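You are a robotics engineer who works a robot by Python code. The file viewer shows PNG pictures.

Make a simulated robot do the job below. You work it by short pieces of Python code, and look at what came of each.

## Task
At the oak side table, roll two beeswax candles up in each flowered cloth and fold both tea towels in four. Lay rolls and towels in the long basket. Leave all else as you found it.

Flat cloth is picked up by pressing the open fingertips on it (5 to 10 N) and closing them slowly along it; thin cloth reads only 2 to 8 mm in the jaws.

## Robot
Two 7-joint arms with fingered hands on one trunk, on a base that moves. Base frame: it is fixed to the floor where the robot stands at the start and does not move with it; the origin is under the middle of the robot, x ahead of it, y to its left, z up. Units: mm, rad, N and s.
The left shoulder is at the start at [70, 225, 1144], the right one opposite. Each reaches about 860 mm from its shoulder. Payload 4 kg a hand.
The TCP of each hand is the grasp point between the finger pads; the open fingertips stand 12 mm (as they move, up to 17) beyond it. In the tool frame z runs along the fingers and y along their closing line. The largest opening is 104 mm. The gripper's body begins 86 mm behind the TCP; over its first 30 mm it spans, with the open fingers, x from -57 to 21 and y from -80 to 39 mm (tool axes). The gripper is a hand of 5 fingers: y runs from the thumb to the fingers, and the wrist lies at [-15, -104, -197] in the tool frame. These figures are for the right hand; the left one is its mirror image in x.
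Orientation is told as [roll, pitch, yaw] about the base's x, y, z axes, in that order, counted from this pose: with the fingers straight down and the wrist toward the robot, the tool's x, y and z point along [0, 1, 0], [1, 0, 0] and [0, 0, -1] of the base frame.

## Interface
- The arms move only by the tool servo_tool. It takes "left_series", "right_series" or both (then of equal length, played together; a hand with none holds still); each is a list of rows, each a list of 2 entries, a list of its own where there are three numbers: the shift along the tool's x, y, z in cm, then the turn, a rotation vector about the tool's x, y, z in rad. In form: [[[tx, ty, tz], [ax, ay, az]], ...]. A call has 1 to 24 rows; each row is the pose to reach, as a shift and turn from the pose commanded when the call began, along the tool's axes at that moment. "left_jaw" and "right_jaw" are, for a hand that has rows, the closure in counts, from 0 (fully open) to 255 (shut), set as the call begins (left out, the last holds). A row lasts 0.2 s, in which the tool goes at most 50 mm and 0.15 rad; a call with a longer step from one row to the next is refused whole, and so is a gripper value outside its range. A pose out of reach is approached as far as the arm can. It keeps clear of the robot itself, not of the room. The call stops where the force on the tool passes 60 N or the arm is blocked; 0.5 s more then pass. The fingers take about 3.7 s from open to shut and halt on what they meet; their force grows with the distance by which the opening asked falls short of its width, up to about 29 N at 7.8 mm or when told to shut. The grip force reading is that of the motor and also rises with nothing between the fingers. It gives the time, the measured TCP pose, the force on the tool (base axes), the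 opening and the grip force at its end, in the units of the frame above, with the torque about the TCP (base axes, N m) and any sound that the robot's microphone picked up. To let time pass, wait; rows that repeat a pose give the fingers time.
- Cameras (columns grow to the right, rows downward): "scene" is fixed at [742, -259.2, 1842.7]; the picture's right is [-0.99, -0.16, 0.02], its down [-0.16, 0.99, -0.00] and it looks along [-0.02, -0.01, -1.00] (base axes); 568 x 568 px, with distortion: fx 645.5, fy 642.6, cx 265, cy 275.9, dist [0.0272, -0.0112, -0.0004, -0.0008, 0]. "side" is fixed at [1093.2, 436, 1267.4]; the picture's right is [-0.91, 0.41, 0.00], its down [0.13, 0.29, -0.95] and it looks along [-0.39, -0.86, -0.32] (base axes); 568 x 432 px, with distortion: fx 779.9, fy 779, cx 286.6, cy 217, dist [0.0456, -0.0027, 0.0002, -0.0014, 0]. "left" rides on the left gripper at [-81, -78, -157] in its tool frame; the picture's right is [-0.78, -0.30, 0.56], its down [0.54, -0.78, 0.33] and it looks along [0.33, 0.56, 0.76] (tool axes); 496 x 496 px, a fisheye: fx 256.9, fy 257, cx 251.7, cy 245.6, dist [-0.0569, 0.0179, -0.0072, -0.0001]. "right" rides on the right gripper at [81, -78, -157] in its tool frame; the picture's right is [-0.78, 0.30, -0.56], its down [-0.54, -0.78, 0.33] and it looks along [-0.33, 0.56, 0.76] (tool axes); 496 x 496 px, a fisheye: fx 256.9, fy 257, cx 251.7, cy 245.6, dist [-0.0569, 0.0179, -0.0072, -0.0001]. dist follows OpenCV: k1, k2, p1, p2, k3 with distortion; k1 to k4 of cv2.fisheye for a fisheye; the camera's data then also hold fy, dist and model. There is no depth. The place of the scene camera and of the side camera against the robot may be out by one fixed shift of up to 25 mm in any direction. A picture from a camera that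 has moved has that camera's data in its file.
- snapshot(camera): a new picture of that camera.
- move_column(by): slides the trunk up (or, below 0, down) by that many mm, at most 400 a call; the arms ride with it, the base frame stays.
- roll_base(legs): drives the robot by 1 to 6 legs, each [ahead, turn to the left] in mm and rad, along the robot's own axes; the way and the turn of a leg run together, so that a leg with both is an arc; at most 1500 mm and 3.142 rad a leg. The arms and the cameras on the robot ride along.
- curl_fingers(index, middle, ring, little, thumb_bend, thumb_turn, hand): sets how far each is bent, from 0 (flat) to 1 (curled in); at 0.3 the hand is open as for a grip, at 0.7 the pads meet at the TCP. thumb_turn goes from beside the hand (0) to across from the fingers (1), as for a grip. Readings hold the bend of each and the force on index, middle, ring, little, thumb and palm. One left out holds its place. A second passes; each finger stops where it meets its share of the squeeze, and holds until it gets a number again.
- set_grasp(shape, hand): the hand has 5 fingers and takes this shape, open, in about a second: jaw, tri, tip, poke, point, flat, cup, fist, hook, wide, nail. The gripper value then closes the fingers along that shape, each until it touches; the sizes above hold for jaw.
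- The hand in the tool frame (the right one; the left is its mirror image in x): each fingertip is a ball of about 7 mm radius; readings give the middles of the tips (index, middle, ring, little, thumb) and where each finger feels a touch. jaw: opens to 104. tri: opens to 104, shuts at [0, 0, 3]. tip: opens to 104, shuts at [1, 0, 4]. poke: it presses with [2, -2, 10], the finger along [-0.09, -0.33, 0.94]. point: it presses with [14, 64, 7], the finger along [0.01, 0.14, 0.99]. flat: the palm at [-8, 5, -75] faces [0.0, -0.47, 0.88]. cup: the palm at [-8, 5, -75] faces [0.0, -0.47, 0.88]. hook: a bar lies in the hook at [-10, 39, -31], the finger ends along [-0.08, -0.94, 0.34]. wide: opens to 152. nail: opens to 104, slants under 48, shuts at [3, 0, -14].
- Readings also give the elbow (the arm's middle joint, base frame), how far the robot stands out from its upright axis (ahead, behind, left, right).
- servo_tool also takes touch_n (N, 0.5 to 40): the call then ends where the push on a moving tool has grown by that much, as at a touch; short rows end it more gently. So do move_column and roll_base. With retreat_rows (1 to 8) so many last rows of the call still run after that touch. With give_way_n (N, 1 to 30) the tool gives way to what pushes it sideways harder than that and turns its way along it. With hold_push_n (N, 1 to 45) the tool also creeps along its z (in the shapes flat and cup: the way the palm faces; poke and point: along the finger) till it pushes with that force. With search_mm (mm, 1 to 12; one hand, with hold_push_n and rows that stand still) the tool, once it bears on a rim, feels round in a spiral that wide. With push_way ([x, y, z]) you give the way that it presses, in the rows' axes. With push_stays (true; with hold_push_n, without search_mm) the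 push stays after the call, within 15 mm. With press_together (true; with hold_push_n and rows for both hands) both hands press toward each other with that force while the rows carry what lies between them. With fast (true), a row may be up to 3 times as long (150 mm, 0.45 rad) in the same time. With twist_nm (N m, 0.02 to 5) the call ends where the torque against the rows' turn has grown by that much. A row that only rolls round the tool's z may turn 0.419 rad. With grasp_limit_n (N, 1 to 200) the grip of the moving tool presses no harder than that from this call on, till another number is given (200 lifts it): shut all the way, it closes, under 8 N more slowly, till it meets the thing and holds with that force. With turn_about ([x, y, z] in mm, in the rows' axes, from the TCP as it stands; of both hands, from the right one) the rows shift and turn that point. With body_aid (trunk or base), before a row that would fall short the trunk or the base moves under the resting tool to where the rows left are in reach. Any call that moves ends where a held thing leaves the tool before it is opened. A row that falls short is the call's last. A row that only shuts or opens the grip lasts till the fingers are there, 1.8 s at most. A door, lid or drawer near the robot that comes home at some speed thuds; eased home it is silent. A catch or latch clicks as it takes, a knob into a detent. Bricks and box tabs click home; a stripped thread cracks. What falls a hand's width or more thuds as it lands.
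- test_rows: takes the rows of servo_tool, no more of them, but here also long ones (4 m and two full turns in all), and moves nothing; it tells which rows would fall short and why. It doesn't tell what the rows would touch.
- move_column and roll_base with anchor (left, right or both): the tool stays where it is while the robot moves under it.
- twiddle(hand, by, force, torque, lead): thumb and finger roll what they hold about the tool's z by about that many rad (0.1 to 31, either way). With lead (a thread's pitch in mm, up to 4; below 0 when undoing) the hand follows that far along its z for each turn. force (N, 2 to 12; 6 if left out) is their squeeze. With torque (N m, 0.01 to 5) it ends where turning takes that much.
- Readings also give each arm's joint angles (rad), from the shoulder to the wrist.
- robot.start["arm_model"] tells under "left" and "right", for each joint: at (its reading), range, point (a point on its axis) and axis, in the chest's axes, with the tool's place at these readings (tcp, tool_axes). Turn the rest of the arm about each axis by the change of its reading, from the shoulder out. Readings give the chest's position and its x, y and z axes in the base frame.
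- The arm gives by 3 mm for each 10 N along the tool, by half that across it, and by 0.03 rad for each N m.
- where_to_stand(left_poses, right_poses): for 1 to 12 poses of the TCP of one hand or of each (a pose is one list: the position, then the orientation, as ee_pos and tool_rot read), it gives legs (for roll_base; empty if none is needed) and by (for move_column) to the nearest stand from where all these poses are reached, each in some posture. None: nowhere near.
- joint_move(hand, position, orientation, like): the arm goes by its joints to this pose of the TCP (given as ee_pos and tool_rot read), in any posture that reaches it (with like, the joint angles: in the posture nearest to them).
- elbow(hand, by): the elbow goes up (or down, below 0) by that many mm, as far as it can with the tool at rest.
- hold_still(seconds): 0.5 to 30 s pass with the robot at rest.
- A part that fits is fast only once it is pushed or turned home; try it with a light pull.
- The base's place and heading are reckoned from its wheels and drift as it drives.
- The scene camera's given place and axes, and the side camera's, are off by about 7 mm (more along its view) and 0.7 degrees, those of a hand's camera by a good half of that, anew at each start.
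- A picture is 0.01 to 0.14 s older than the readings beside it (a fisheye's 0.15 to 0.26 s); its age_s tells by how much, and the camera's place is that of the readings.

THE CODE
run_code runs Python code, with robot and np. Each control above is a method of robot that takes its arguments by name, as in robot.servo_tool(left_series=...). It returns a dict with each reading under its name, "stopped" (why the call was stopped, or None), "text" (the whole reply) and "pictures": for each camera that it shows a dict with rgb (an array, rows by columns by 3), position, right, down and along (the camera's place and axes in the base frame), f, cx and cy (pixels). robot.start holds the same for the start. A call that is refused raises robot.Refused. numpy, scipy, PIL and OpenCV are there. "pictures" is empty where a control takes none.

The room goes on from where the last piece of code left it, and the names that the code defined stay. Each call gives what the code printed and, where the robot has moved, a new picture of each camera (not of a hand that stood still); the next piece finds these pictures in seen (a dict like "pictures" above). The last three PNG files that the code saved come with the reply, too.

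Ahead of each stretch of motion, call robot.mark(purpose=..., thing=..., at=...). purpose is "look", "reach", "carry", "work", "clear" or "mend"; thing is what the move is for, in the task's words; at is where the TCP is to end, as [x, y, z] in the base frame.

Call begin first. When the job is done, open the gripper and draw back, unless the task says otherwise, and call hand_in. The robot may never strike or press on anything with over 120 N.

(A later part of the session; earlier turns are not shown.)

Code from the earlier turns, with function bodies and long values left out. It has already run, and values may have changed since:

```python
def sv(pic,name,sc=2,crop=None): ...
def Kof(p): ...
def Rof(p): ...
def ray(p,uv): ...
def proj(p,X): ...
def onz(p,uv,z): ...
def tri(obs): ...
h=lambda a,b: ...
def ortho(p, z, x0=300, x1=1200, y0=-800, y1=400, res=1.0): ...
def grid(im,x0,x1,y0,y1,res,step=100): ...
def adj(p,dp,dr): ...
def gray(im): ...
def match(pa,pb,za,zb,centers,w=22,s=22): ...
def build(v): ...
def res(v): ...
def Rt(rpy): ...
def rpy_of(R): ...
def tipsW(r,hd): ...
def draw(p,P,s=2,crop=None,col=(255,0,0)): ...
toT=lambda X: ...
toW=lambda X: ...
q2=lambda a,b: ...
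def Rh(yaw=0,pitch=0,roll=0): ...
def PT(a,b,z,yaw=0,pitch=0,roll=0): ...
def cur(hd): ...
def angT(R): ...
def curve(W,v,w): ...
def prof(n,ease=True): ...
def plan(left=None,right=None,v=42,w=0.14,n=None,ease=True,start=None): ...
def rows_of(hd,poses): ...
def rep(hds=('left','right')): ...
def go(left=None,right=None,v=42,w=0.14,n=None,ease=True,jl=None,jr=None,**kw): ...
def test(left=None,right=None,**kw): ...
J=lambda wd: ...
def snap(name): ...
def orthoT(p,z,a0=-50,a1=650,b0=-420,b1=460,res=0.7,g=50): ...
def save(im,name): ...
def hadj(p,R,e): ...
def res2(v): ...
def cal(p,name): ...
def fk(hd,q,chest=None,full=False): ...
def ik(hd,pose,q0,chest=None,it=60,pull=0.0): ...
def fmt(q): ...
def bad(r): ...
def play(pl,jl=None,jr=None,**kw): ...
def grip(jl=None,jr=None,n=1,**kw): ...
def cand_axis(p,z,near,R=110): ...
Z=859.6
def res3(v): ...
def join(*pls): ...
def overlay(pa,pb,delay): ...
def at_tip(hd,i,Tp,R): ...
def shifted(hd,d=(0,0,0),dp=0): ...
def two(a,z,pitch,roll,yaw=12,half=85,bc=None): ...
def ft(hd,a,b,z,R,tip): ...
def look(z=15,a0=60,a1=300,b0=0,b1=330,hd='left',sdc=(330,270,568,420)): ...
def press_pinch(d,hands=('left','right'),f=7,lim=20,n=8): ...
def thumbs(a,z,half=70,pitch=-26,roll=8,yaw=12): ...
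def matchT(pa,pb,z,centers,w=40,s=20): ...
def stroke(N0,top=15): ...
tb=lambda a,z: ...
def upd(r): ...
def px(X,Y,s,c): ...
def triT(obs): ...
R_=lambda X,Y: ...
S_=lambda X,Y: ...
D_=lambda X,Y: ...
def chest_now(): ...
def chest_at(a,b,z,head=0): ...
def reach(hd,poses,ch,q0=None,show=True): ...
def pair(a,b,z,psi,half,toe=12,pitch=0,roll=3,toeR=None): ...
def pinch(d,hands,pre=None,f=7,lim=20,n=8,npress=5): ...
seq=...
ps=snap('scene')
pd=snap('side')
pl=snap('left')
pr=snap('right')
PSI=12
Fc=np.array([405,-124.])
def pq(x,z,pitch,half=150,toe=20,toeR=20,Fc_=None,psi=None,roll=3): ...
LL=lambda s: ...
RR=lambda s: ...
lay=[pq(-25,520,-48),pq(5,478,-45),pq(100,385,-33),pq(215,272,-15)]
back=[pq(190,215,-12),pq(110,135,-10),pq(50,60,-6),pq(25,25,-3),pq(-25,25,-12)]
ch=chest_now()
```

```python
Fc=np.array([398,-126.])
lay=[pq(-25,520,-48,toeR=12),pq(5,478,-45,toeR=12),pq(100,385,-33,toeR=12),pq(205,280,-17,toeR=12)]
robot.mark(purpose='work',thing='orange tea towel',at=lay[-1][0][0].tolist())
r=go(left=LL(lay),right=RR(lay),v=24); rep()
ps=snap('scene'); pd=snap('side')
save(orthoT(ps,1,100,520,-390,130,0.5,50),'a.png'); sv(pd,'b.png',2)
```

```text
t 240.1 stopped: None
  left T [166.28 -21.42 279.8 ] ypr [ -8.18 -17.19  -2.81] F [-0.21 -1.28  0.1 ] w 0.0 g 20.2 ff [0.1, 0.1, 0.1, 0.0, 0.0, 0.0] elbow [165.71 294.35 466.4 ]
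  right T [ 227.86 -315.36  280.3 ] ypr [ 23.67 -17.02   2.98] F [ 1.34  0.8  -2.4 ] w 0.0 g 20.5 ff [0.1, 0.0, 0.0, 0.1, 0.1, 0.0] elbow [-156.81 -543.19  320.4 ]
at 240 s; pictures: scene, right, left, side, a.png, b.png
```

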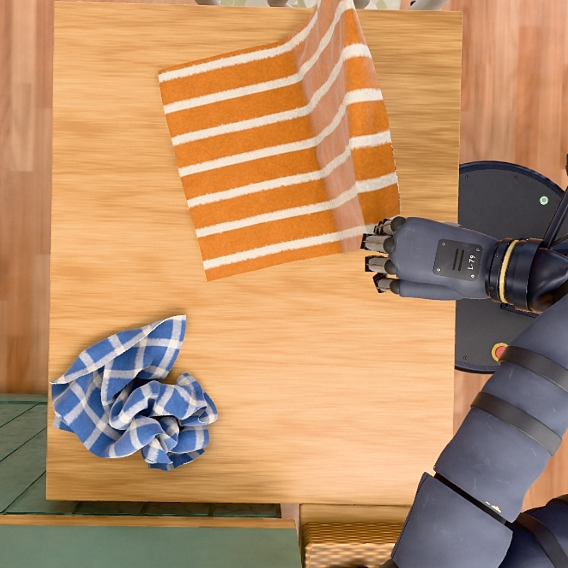

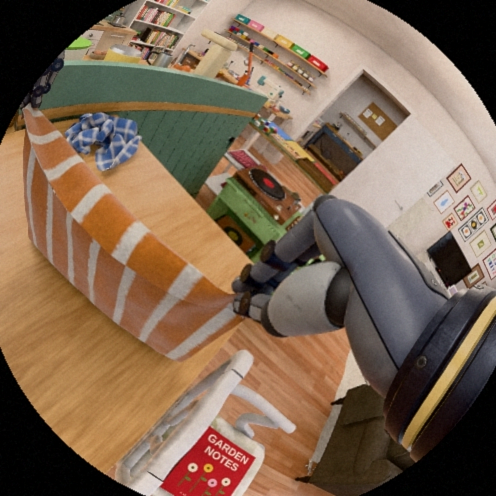

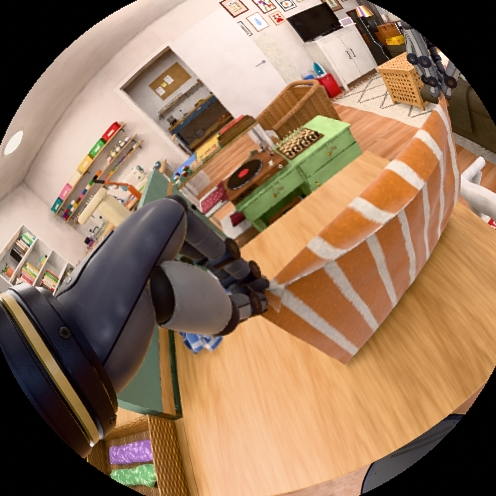

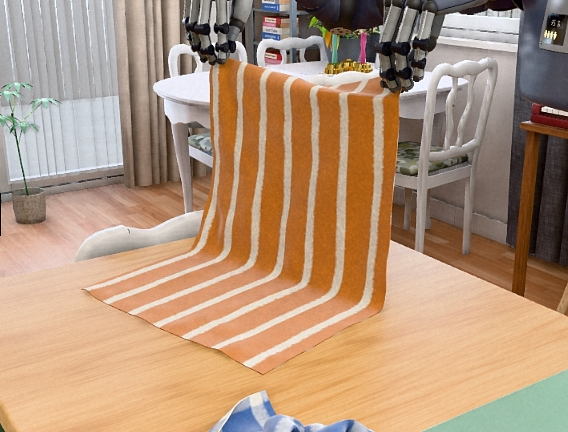

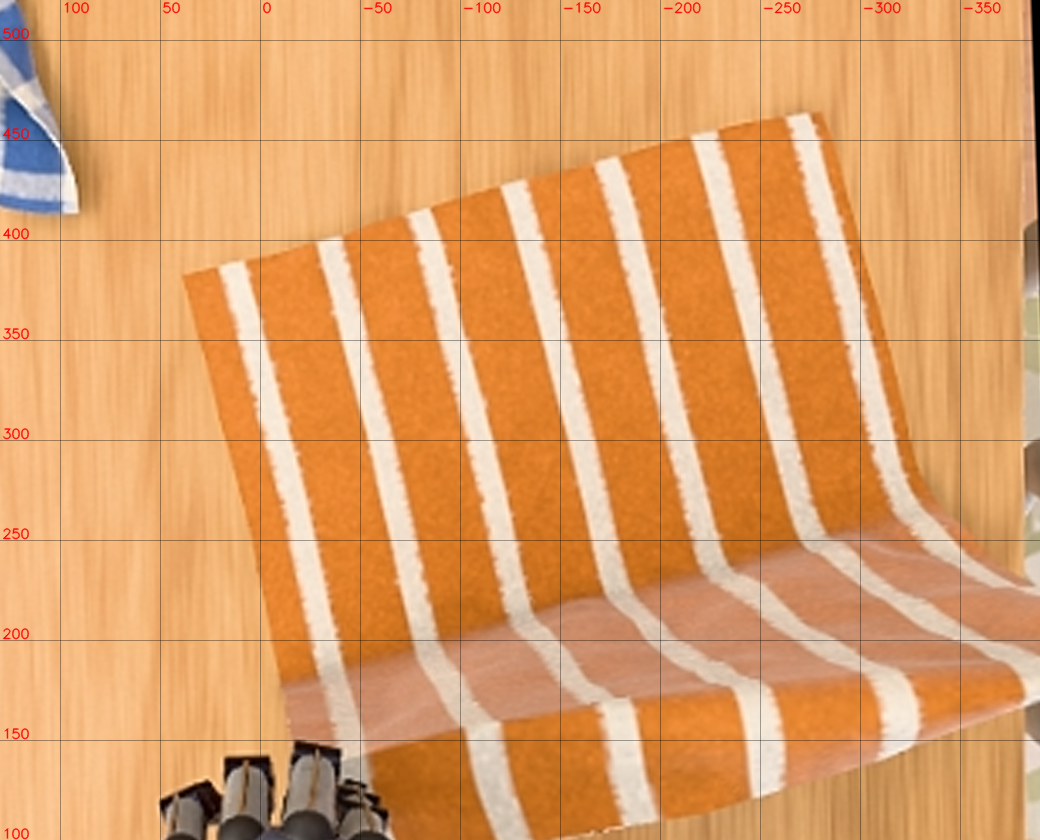

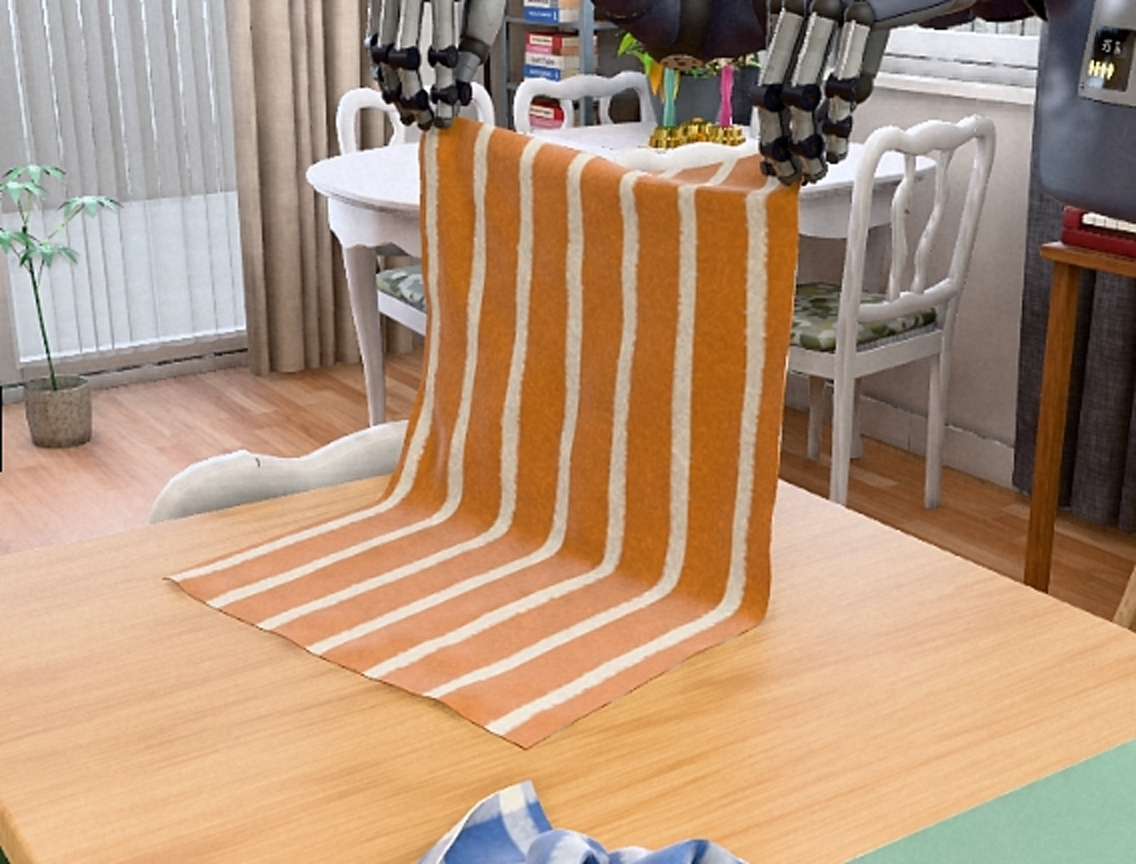

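```python
PSI=14.2; Fc=np.array([423.5,-121.5])
back=[pq(222,228,-16,toeR=10),pq(152,190,-14,toeR=10),pq(92,135,-12,toeR=8),pq(52,72,-10,toeR=6)]
test(left=LL(back+[pq(27,24,-8,toeR=6),pq(-30,26,-28,toeR=4)]),right=RR(back+[pq(27,24,-8,toeR=6),pq(-30,26,-28,toeR=4)]))
robot.mark(purpose='work',thing='orange tea towel',at=back[-1][0][0].tolist())
r=go(left=LL(back),right=RR(back),v=22); rep()
ps=snap('scene'); pd=snap('side')
save(orthoT(ps,1,100,520,-390,130,0.5,50),'a.png'); sv(pd,'b.png',4,(40,200,420,400))
```

```text
13 rows: every row is in reach
left fingertips at the last pose, as now bent (base frame): [[853.0, -245.0, 882.0], [853.0, -229.0, 882.0], [846.0, -212.0, 883.0], [841.0, -195.0, 895.0], [841.0, -238.0, 878.0]]
right fingertips at the last pose, as now bent (base frame): [[968.0, -506.0, 884.0], [975.0, -520.0, 883.0], [979.0, -537.0, 884.0], [984.0, -554.0, 895.0], [962.0, -516.0, 879.0]]
t 244.5 stopped: None
  left T [336.11  11.44  71.1 ] ypr [ -5.89 -10.08  -2.92] F [1.12 0.02 0.4 ] w 0.0 g 20.1 ff [0.0, 0.1, 0.1, 0.0, 0.1, 0.0] elbow [159.87 333.77 365.4 ]
  right T [ 410.37 -278.66   71.7 ] ypr [ 20.69 -10.03   3.09] F [-0.47 -1.65 -0.7 ] w 0.0 g 20.1 ff [0.1, 0.1, 0.1, 0.1, 0.0, 0.0] elbow [ -12.94 -416.34  248.4 ]
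at 245 s; pictures: scene, right, left, side, a.png, b.png
```

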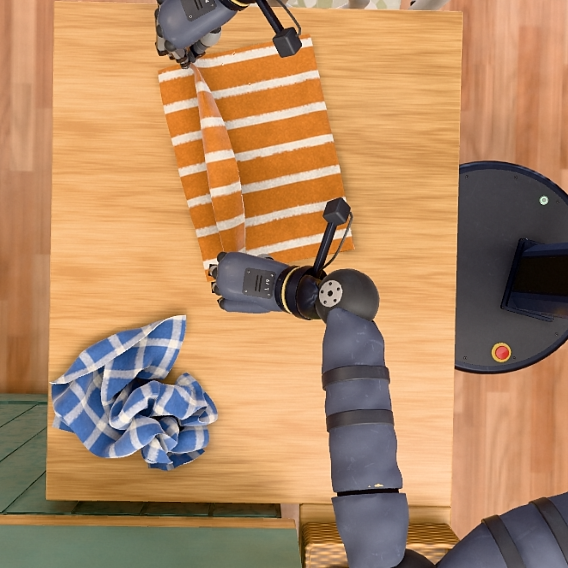

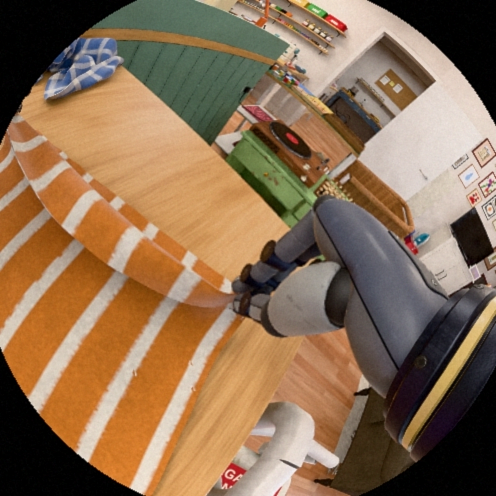

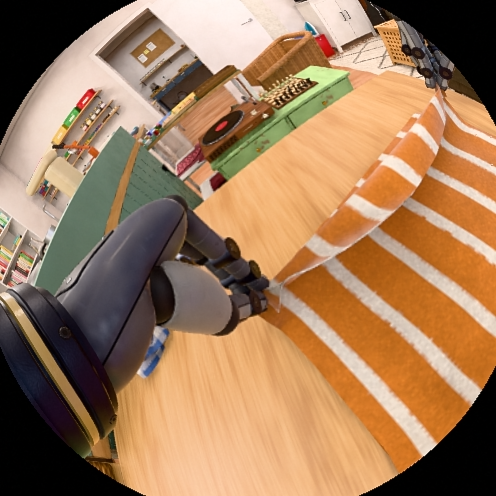

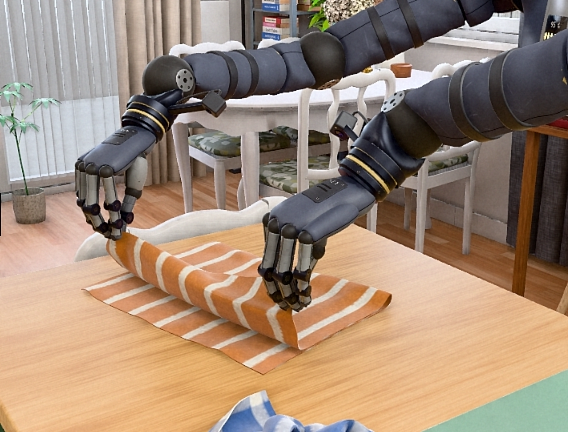

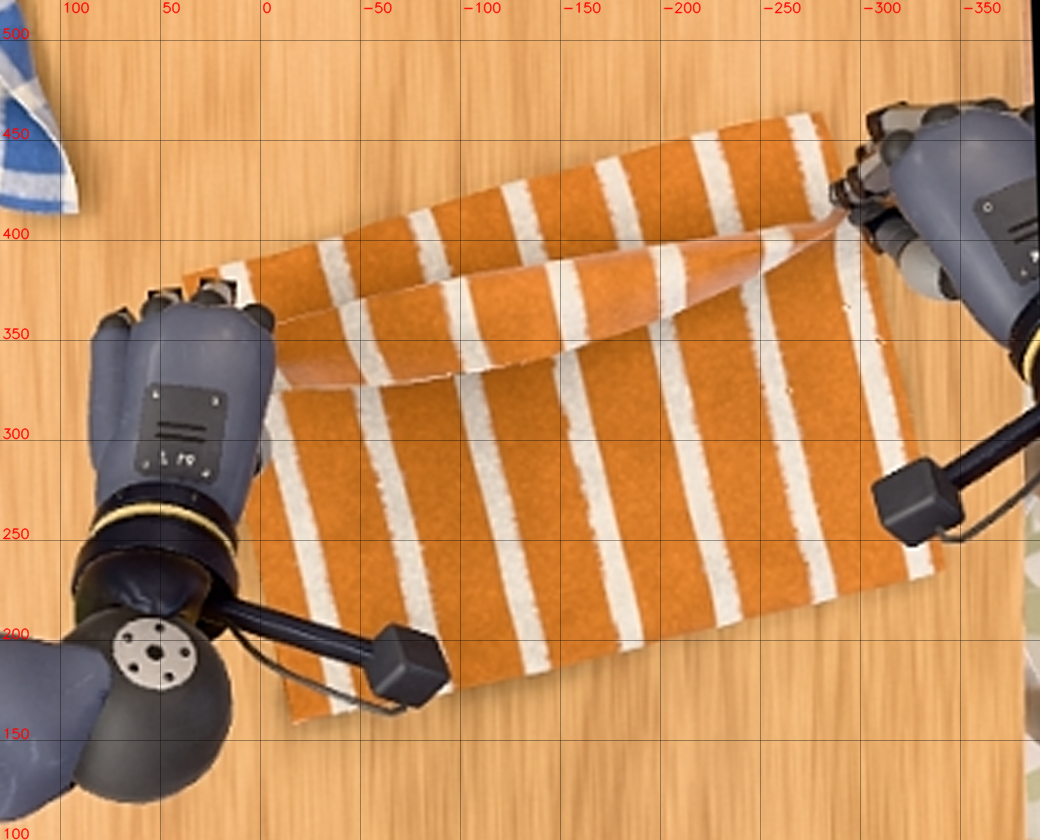

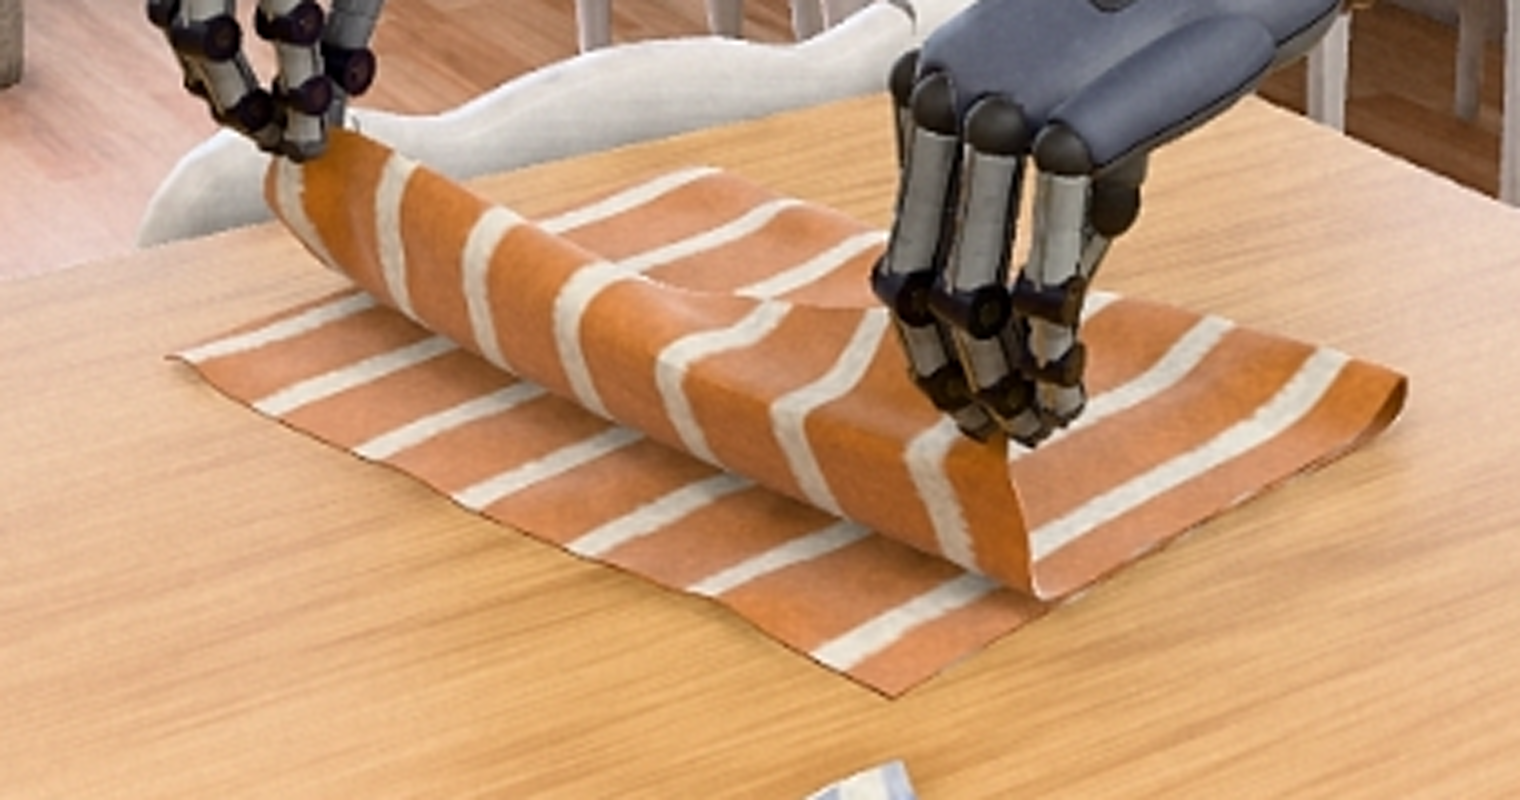

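```python
pl=snap('left'); pr=snap('right')
sv(ps,'a.png',6,(150,40,290,290)); sv(pl,'b.png',4,(240,70,496,350)); sv(pr,'c.png',4,(0,100,280,380))
```

```text
at 245 s; pictures: a.png, b.png, c.png
```

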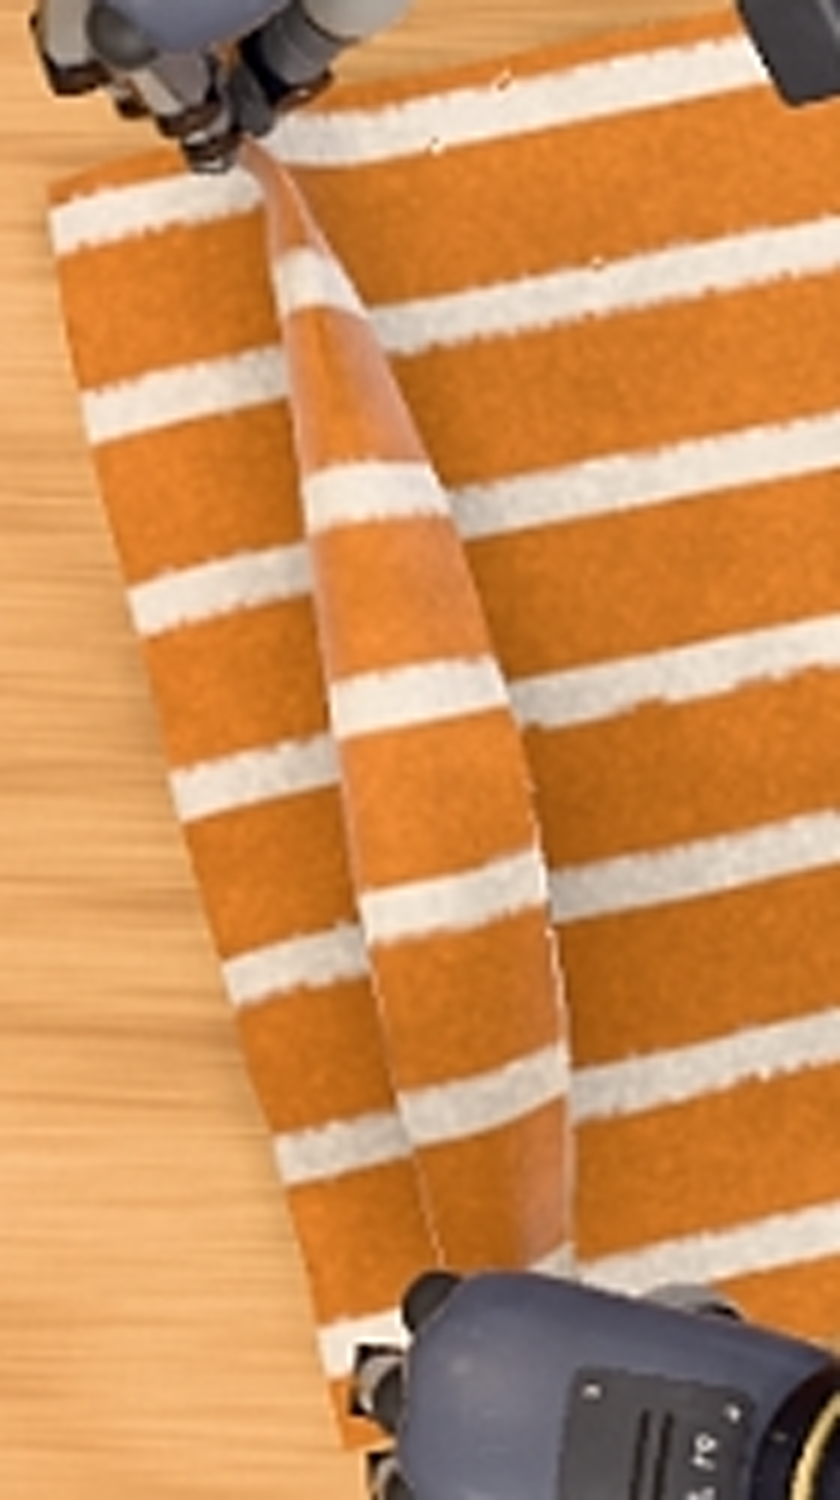

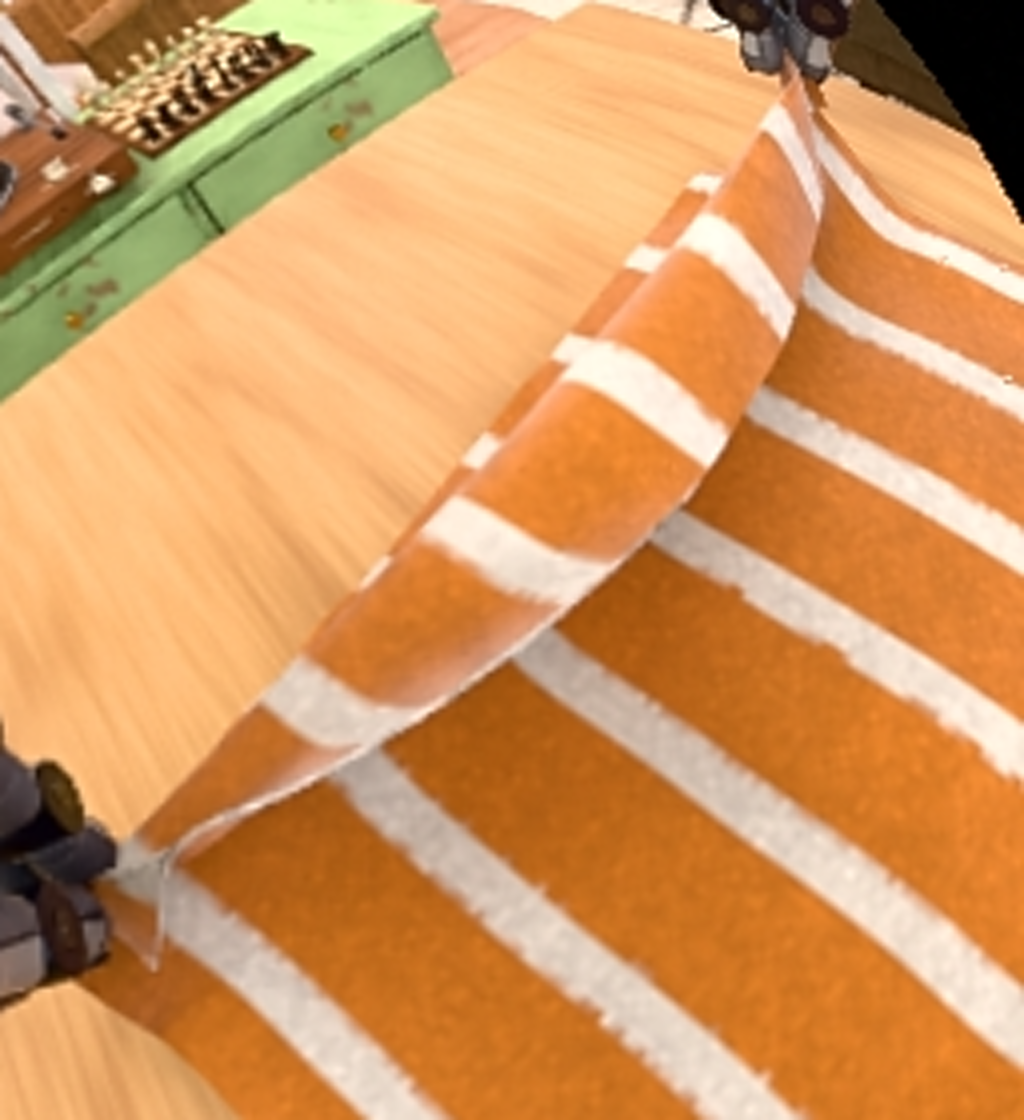

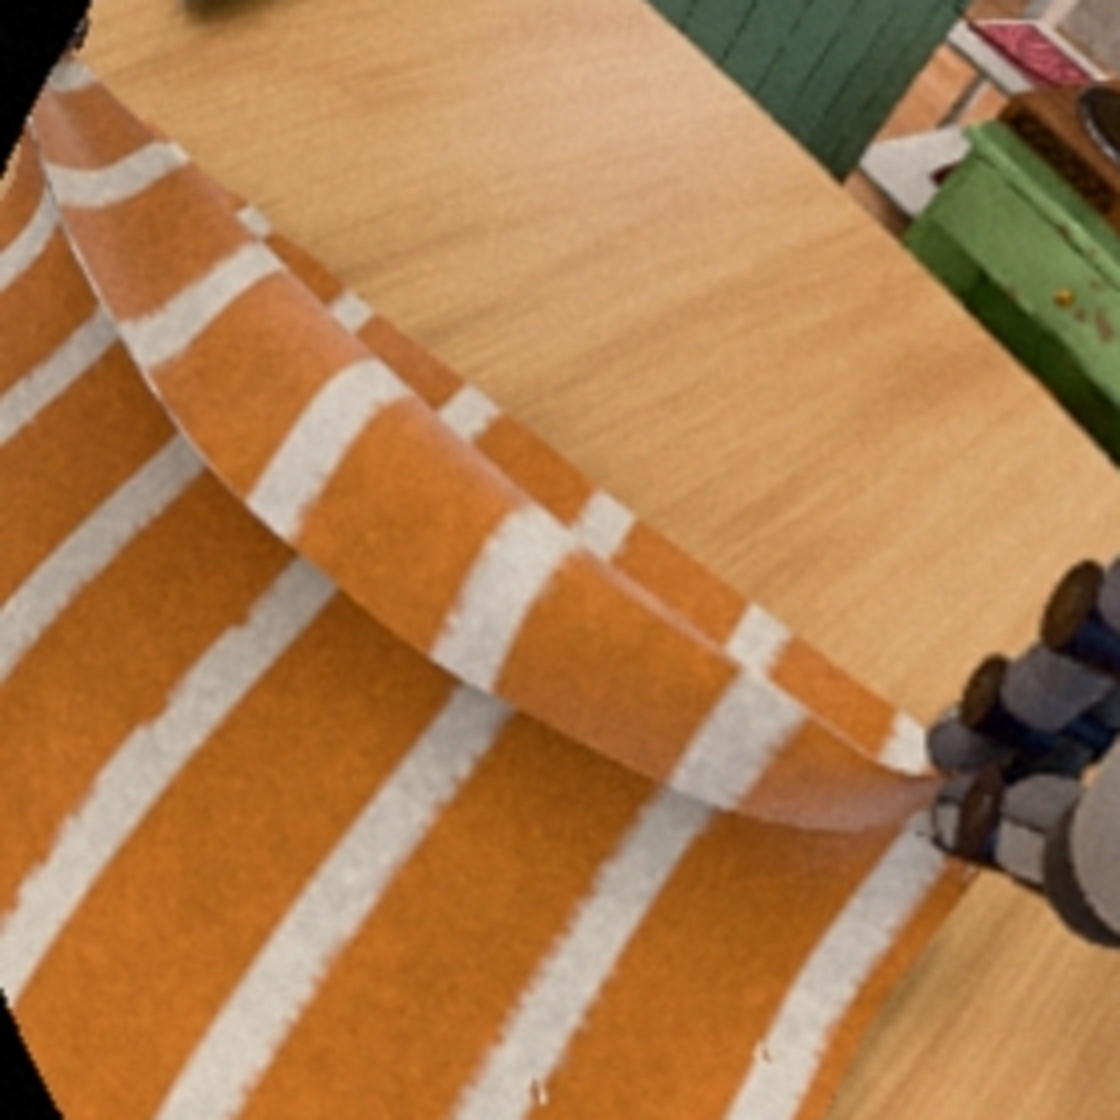

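```python
S_=lambda X,Y:(ps,px(X,Y,6,(150,40))); L_=lambda X,Y:(pl,px(X,Y,4,(240,70))); R_=lambda X,Y:(pr,px(X,Y,4,(0,100))); D_=lambda X,Y:(pd,px(X,Y,4,(40,200)))
def xy(P_):
    d=np.array(P_[:2])-Fc; e_=np.array([np.cos(np.radians(PSI)),np.sin(np.radians(PSI))]); u_=np.array([-e_[1],e_[0]])
    return np.round([-d@e_, d@u_, P_[2]],1)
for nm,obs in [('edge4',[S_(503,685),L_(715,448),R_(272,525)]),('bend4',[S_(338,712),L_(585,358),R_(380,378)]),('edge5',[S_(445,490),L_(790,322),R_(465,675)]),('bend5',[S_(308,500),L_(692,232),R_(550,528)]),
               ('edge3',[S_(545,875),L_(590,585),R_(137,345)]),('bend3',[S_(368,920),L_(442,518),R_(265,255)]),('edge6',[S_(345,290),L_(822,205),R_(705,795)]),('bend6',[S_(283,290),L_(772,120),R_(775,690)])]:
    P_,e=triT(obs); print(nm,xy(P_),e)
for nm,uv,z_ in [('left base',(1040,600),8),('left fold',(1407,385),10),('left corner',(893,695),1),('base4',(600,410),8)]:
    print(nm,xy(toT(onz(pd,px(*uv,4,(40,200)),Z+z_))))
for nm,ab in [('fl',(158,-17)),('fm',(197,-187)),('fr',(236,-342))]: print(nm,xy([*ab,0]))
```

```text
edge4 [83.6 -9.8 40.7] [1.6, 1.4, 1.2]
bend4 [47.  -9.1 52.2] [3.7, 2.8, 2.8]
edge5 [ 80.4 -59.5  38.8] [1.5, 0.8, 1.0]
bend5 [ 51.6 -59.2  56.2] [3.8, 3.0, 2.5]
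edge3 [82.8 39.8 50.4] [0.9, 0.5, 0.6]
bend3 [40.4 41.2 46.3] [1.6, 1.2, 1.3]
edge6 [  69.4 -111.3   39.1] [2.0, 1.6, 1.0]
bend6 [  56.7 -108.9   64.2] [4.1, 3.3, 1.0]
left base [ 57.6 166.5   8. ]
left fold [237.7 160.7  10. ]
left corner [  3.  163.7   1. ]
base4 [ 58.5 -15.9   8. ]
fl [231.8 166.4   0. ]
fm [235.6  -7.9   0. ]
fr [ 235.9 -167.8    0. ]
at 245 s; pictures: none, as the robot has not moved
```

```python
relay=[pq(130,150,-12,toeR=8),pq(218,238,-16,toeR=10),pq(240,228,-16,toeR=10),pq(225,208,-15,toeR=10),pq(150,134,-12,toeR=8),pq(75,59,-8,toeR=6)]
test(left=LL(relay),right=RR(relay))
robot.mark(purpose='mend',thing='orange tea towel',at=relay[-1][0][0].tolist())
pa=plan(left=LL(relay[:3]),right=RR(relay[:3]),v=30)
r=play(pa); 
if not bad(r): r=go(left=LL(relay[3:]),right=RR(relay[3:]),v=24)
rep()
ps=snap('scene'); pd=snap('side')
save(orthoT(ps,1,100,520,-390,130,0.5,50),'a.png'); sv(pd,'b.png',4,(40,200,440,400))
```

```text
14 rows: every row is in reach
left fingertips at the last pose, as now bent (base frame): [[757.0, -286.0, 915.0], [755.0, -271.0, 913.0], [749.0, -254.0, 917.0], [749.0, -237.0, 930.0], [744.0, -280.0, 915.0]]
right fingertips at the last pose, as now bent (base frame): [[870.0, -549.0, 915.0], [877.0, -563.0, 915.0], [883.0, -580.0, 917.0], [891.0, -594.0, 929.0], [864.0, -560.0, 914.0]]
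t 250.3 stopped: None
  left T [314.79   6.04  58.4 ] ypr [-5.89 -8.19 -3.09] F [-1.06 -0.94 -0.3 ] w 0.0 g 19.6 ff [0.1, 0.1, 0.1, 0.0, 0.0, 0.0] elbow [165.87 320.65 378.4 ]
  right T [ 388.43 -285.37   58.4 ] ypr [20.29 -7.91  2.92] F [-0.64  2.33 -0.1 ] w 0.0 g 19.6 ff [0.0, 0.0, 0.0, 0.0, 0.0, 0.1] elbow [ -27.   -428.27  243.4 ]
at 251 s; pictures: scene, right, left, side, a.png, b.png
```

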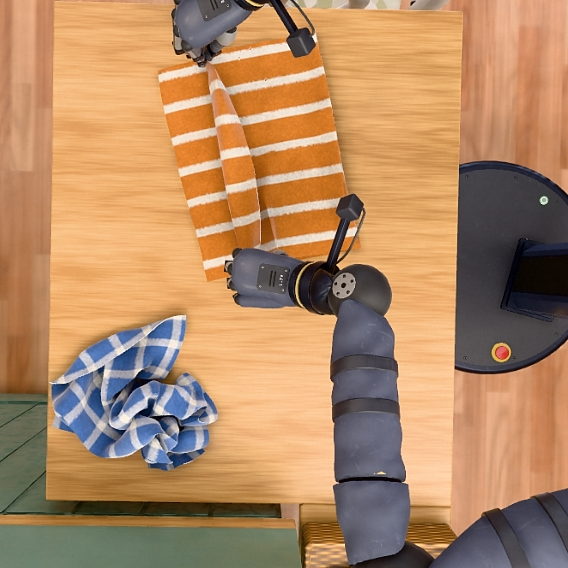

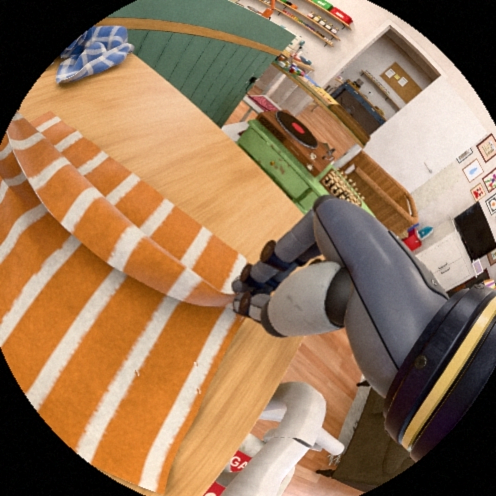

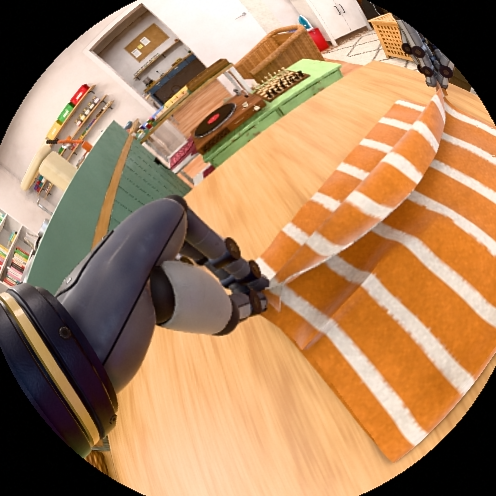

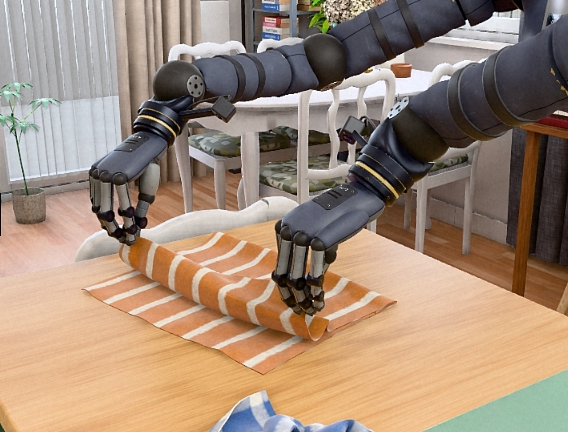

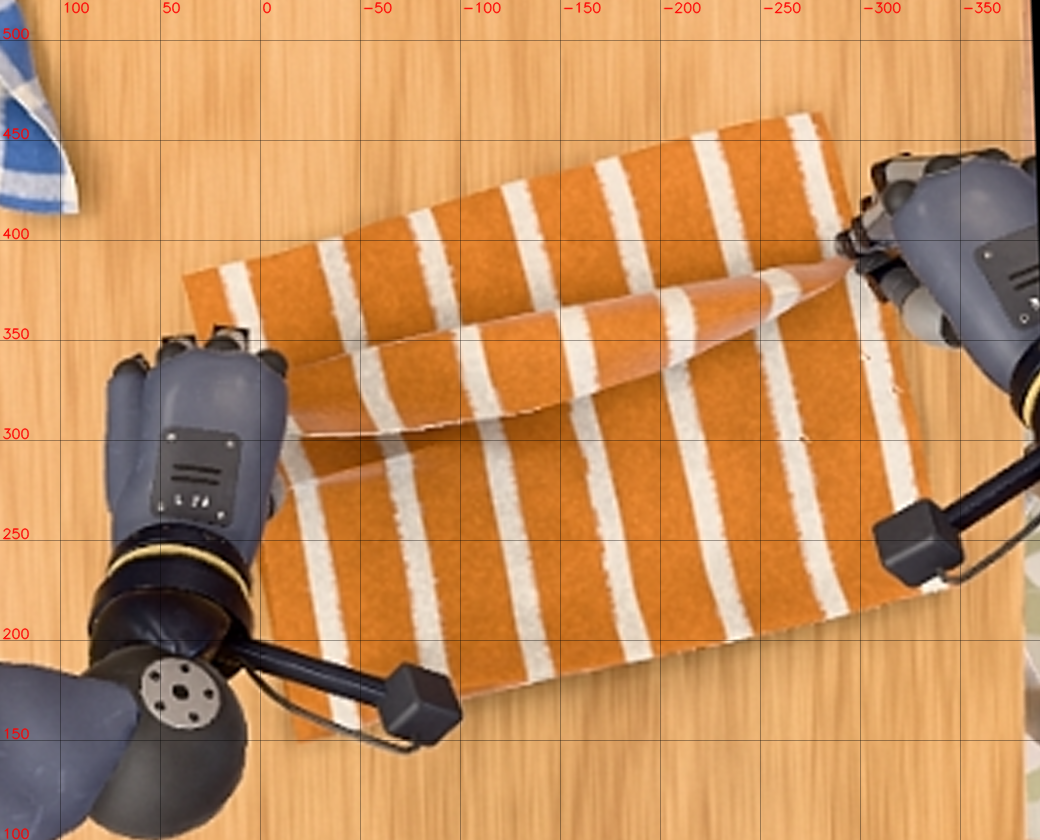

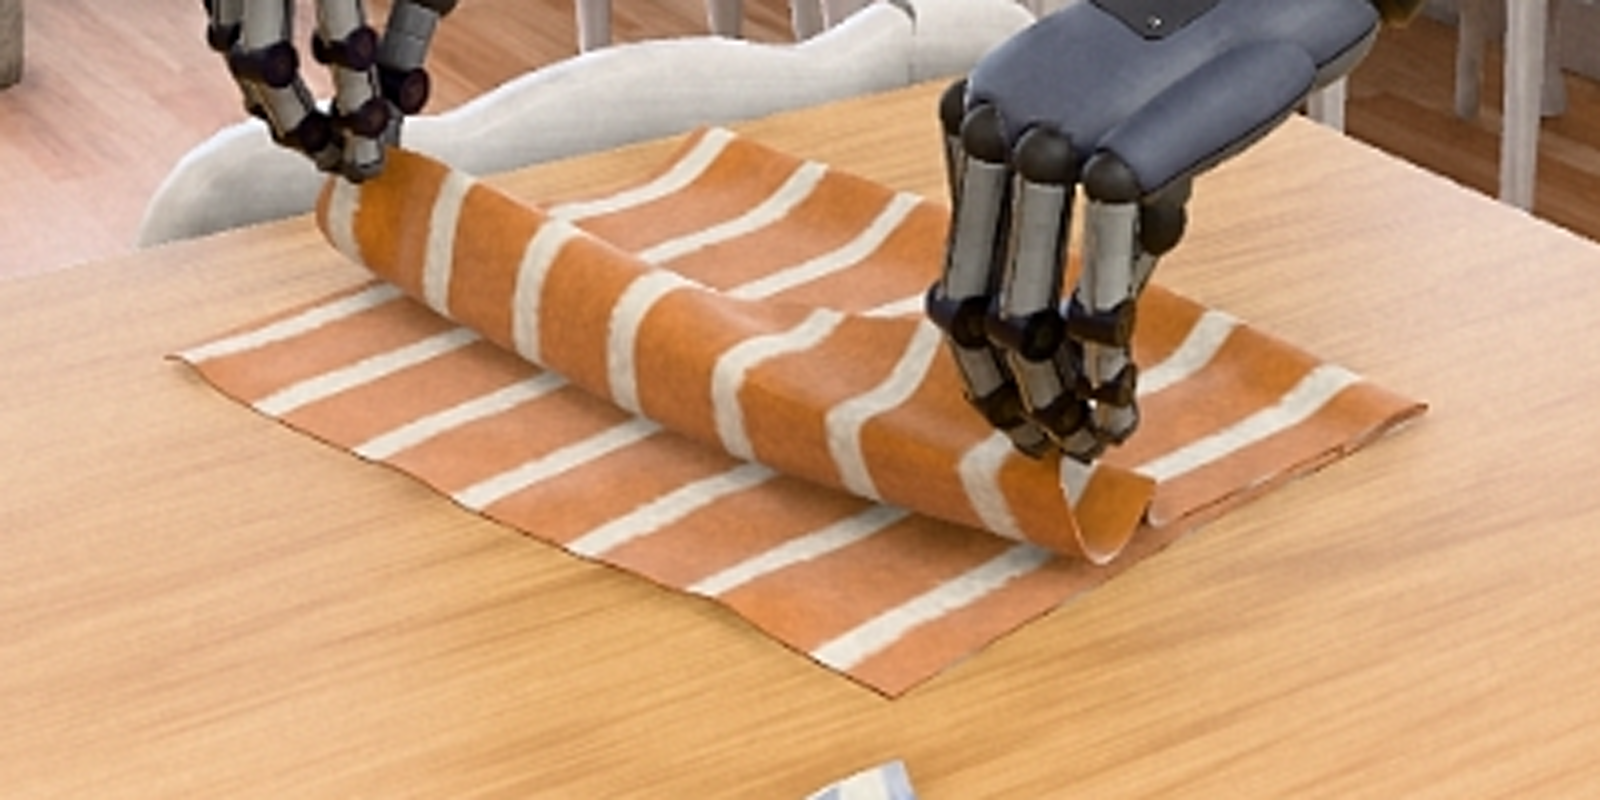

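```python
fin=[pq(45,42,-5,toeR=6),pq(20,22,-2,toeR=4)]
fin[-1]=(pq(16,22,-2)[0],fin[-1][1])
test(left=LL(fin),right=RR(fin))
robot.mark(purpose='work',thing='orange tea towel',at=fin[-1][0][0].tolist())
r=go(left=LL(fin),right=RR(fin),v=16); rep()
ps=snap('scene'); pd=snap('side')
save(orthoT(ps,1,100,520,-390,130,0.5,50),'a.png'); sv(pd,'b.png',4,(40,200,440,400))
```

```text
2 rows: every row is in reach
left fingertips at the last pose, as now bent (base frame): [[811.0, -263.0, 877.0], [809.0, -248.0, 875.0], [804.0, -231.0, 880.0], [804.0, -214.0, 892.0], [799.0, -257.0, 878.0]]
right fingertips at the last pose, as now bent (base frame): [[921.0, -528.0, 877.0], [928.0, -542.0, 878.0], [933.0, -559.0, 880.0], [942.0, -573.0, 892.0], [914.0, -538.0, 878.0]]
t 252.3 stopped: None
  left T [370.73  19.56  22.2 ] ypr [-5.6  -1.89 -2.81] F [-0.99  0.16  0.7 ] w 0.0 g 19.8 ff [0.1, 0.1, 0.1, 0.0, 0.1, 0.0] elbow [170.73 306.71 371.4 ]
  right T [ 440.69 -272.68   22.  ] ypr [18.17 -2.12  2.98] F [ 1.31  0.6  -0.1 ] w 0.0 g 20.1 ff [0.1, 0.1, 0.1, 0.0, 0.0, 0.0] elbow [  37.04 -338.27  267.4 ]
at 252 s; pictures: scene, right, left, side, a.png, b.png
```

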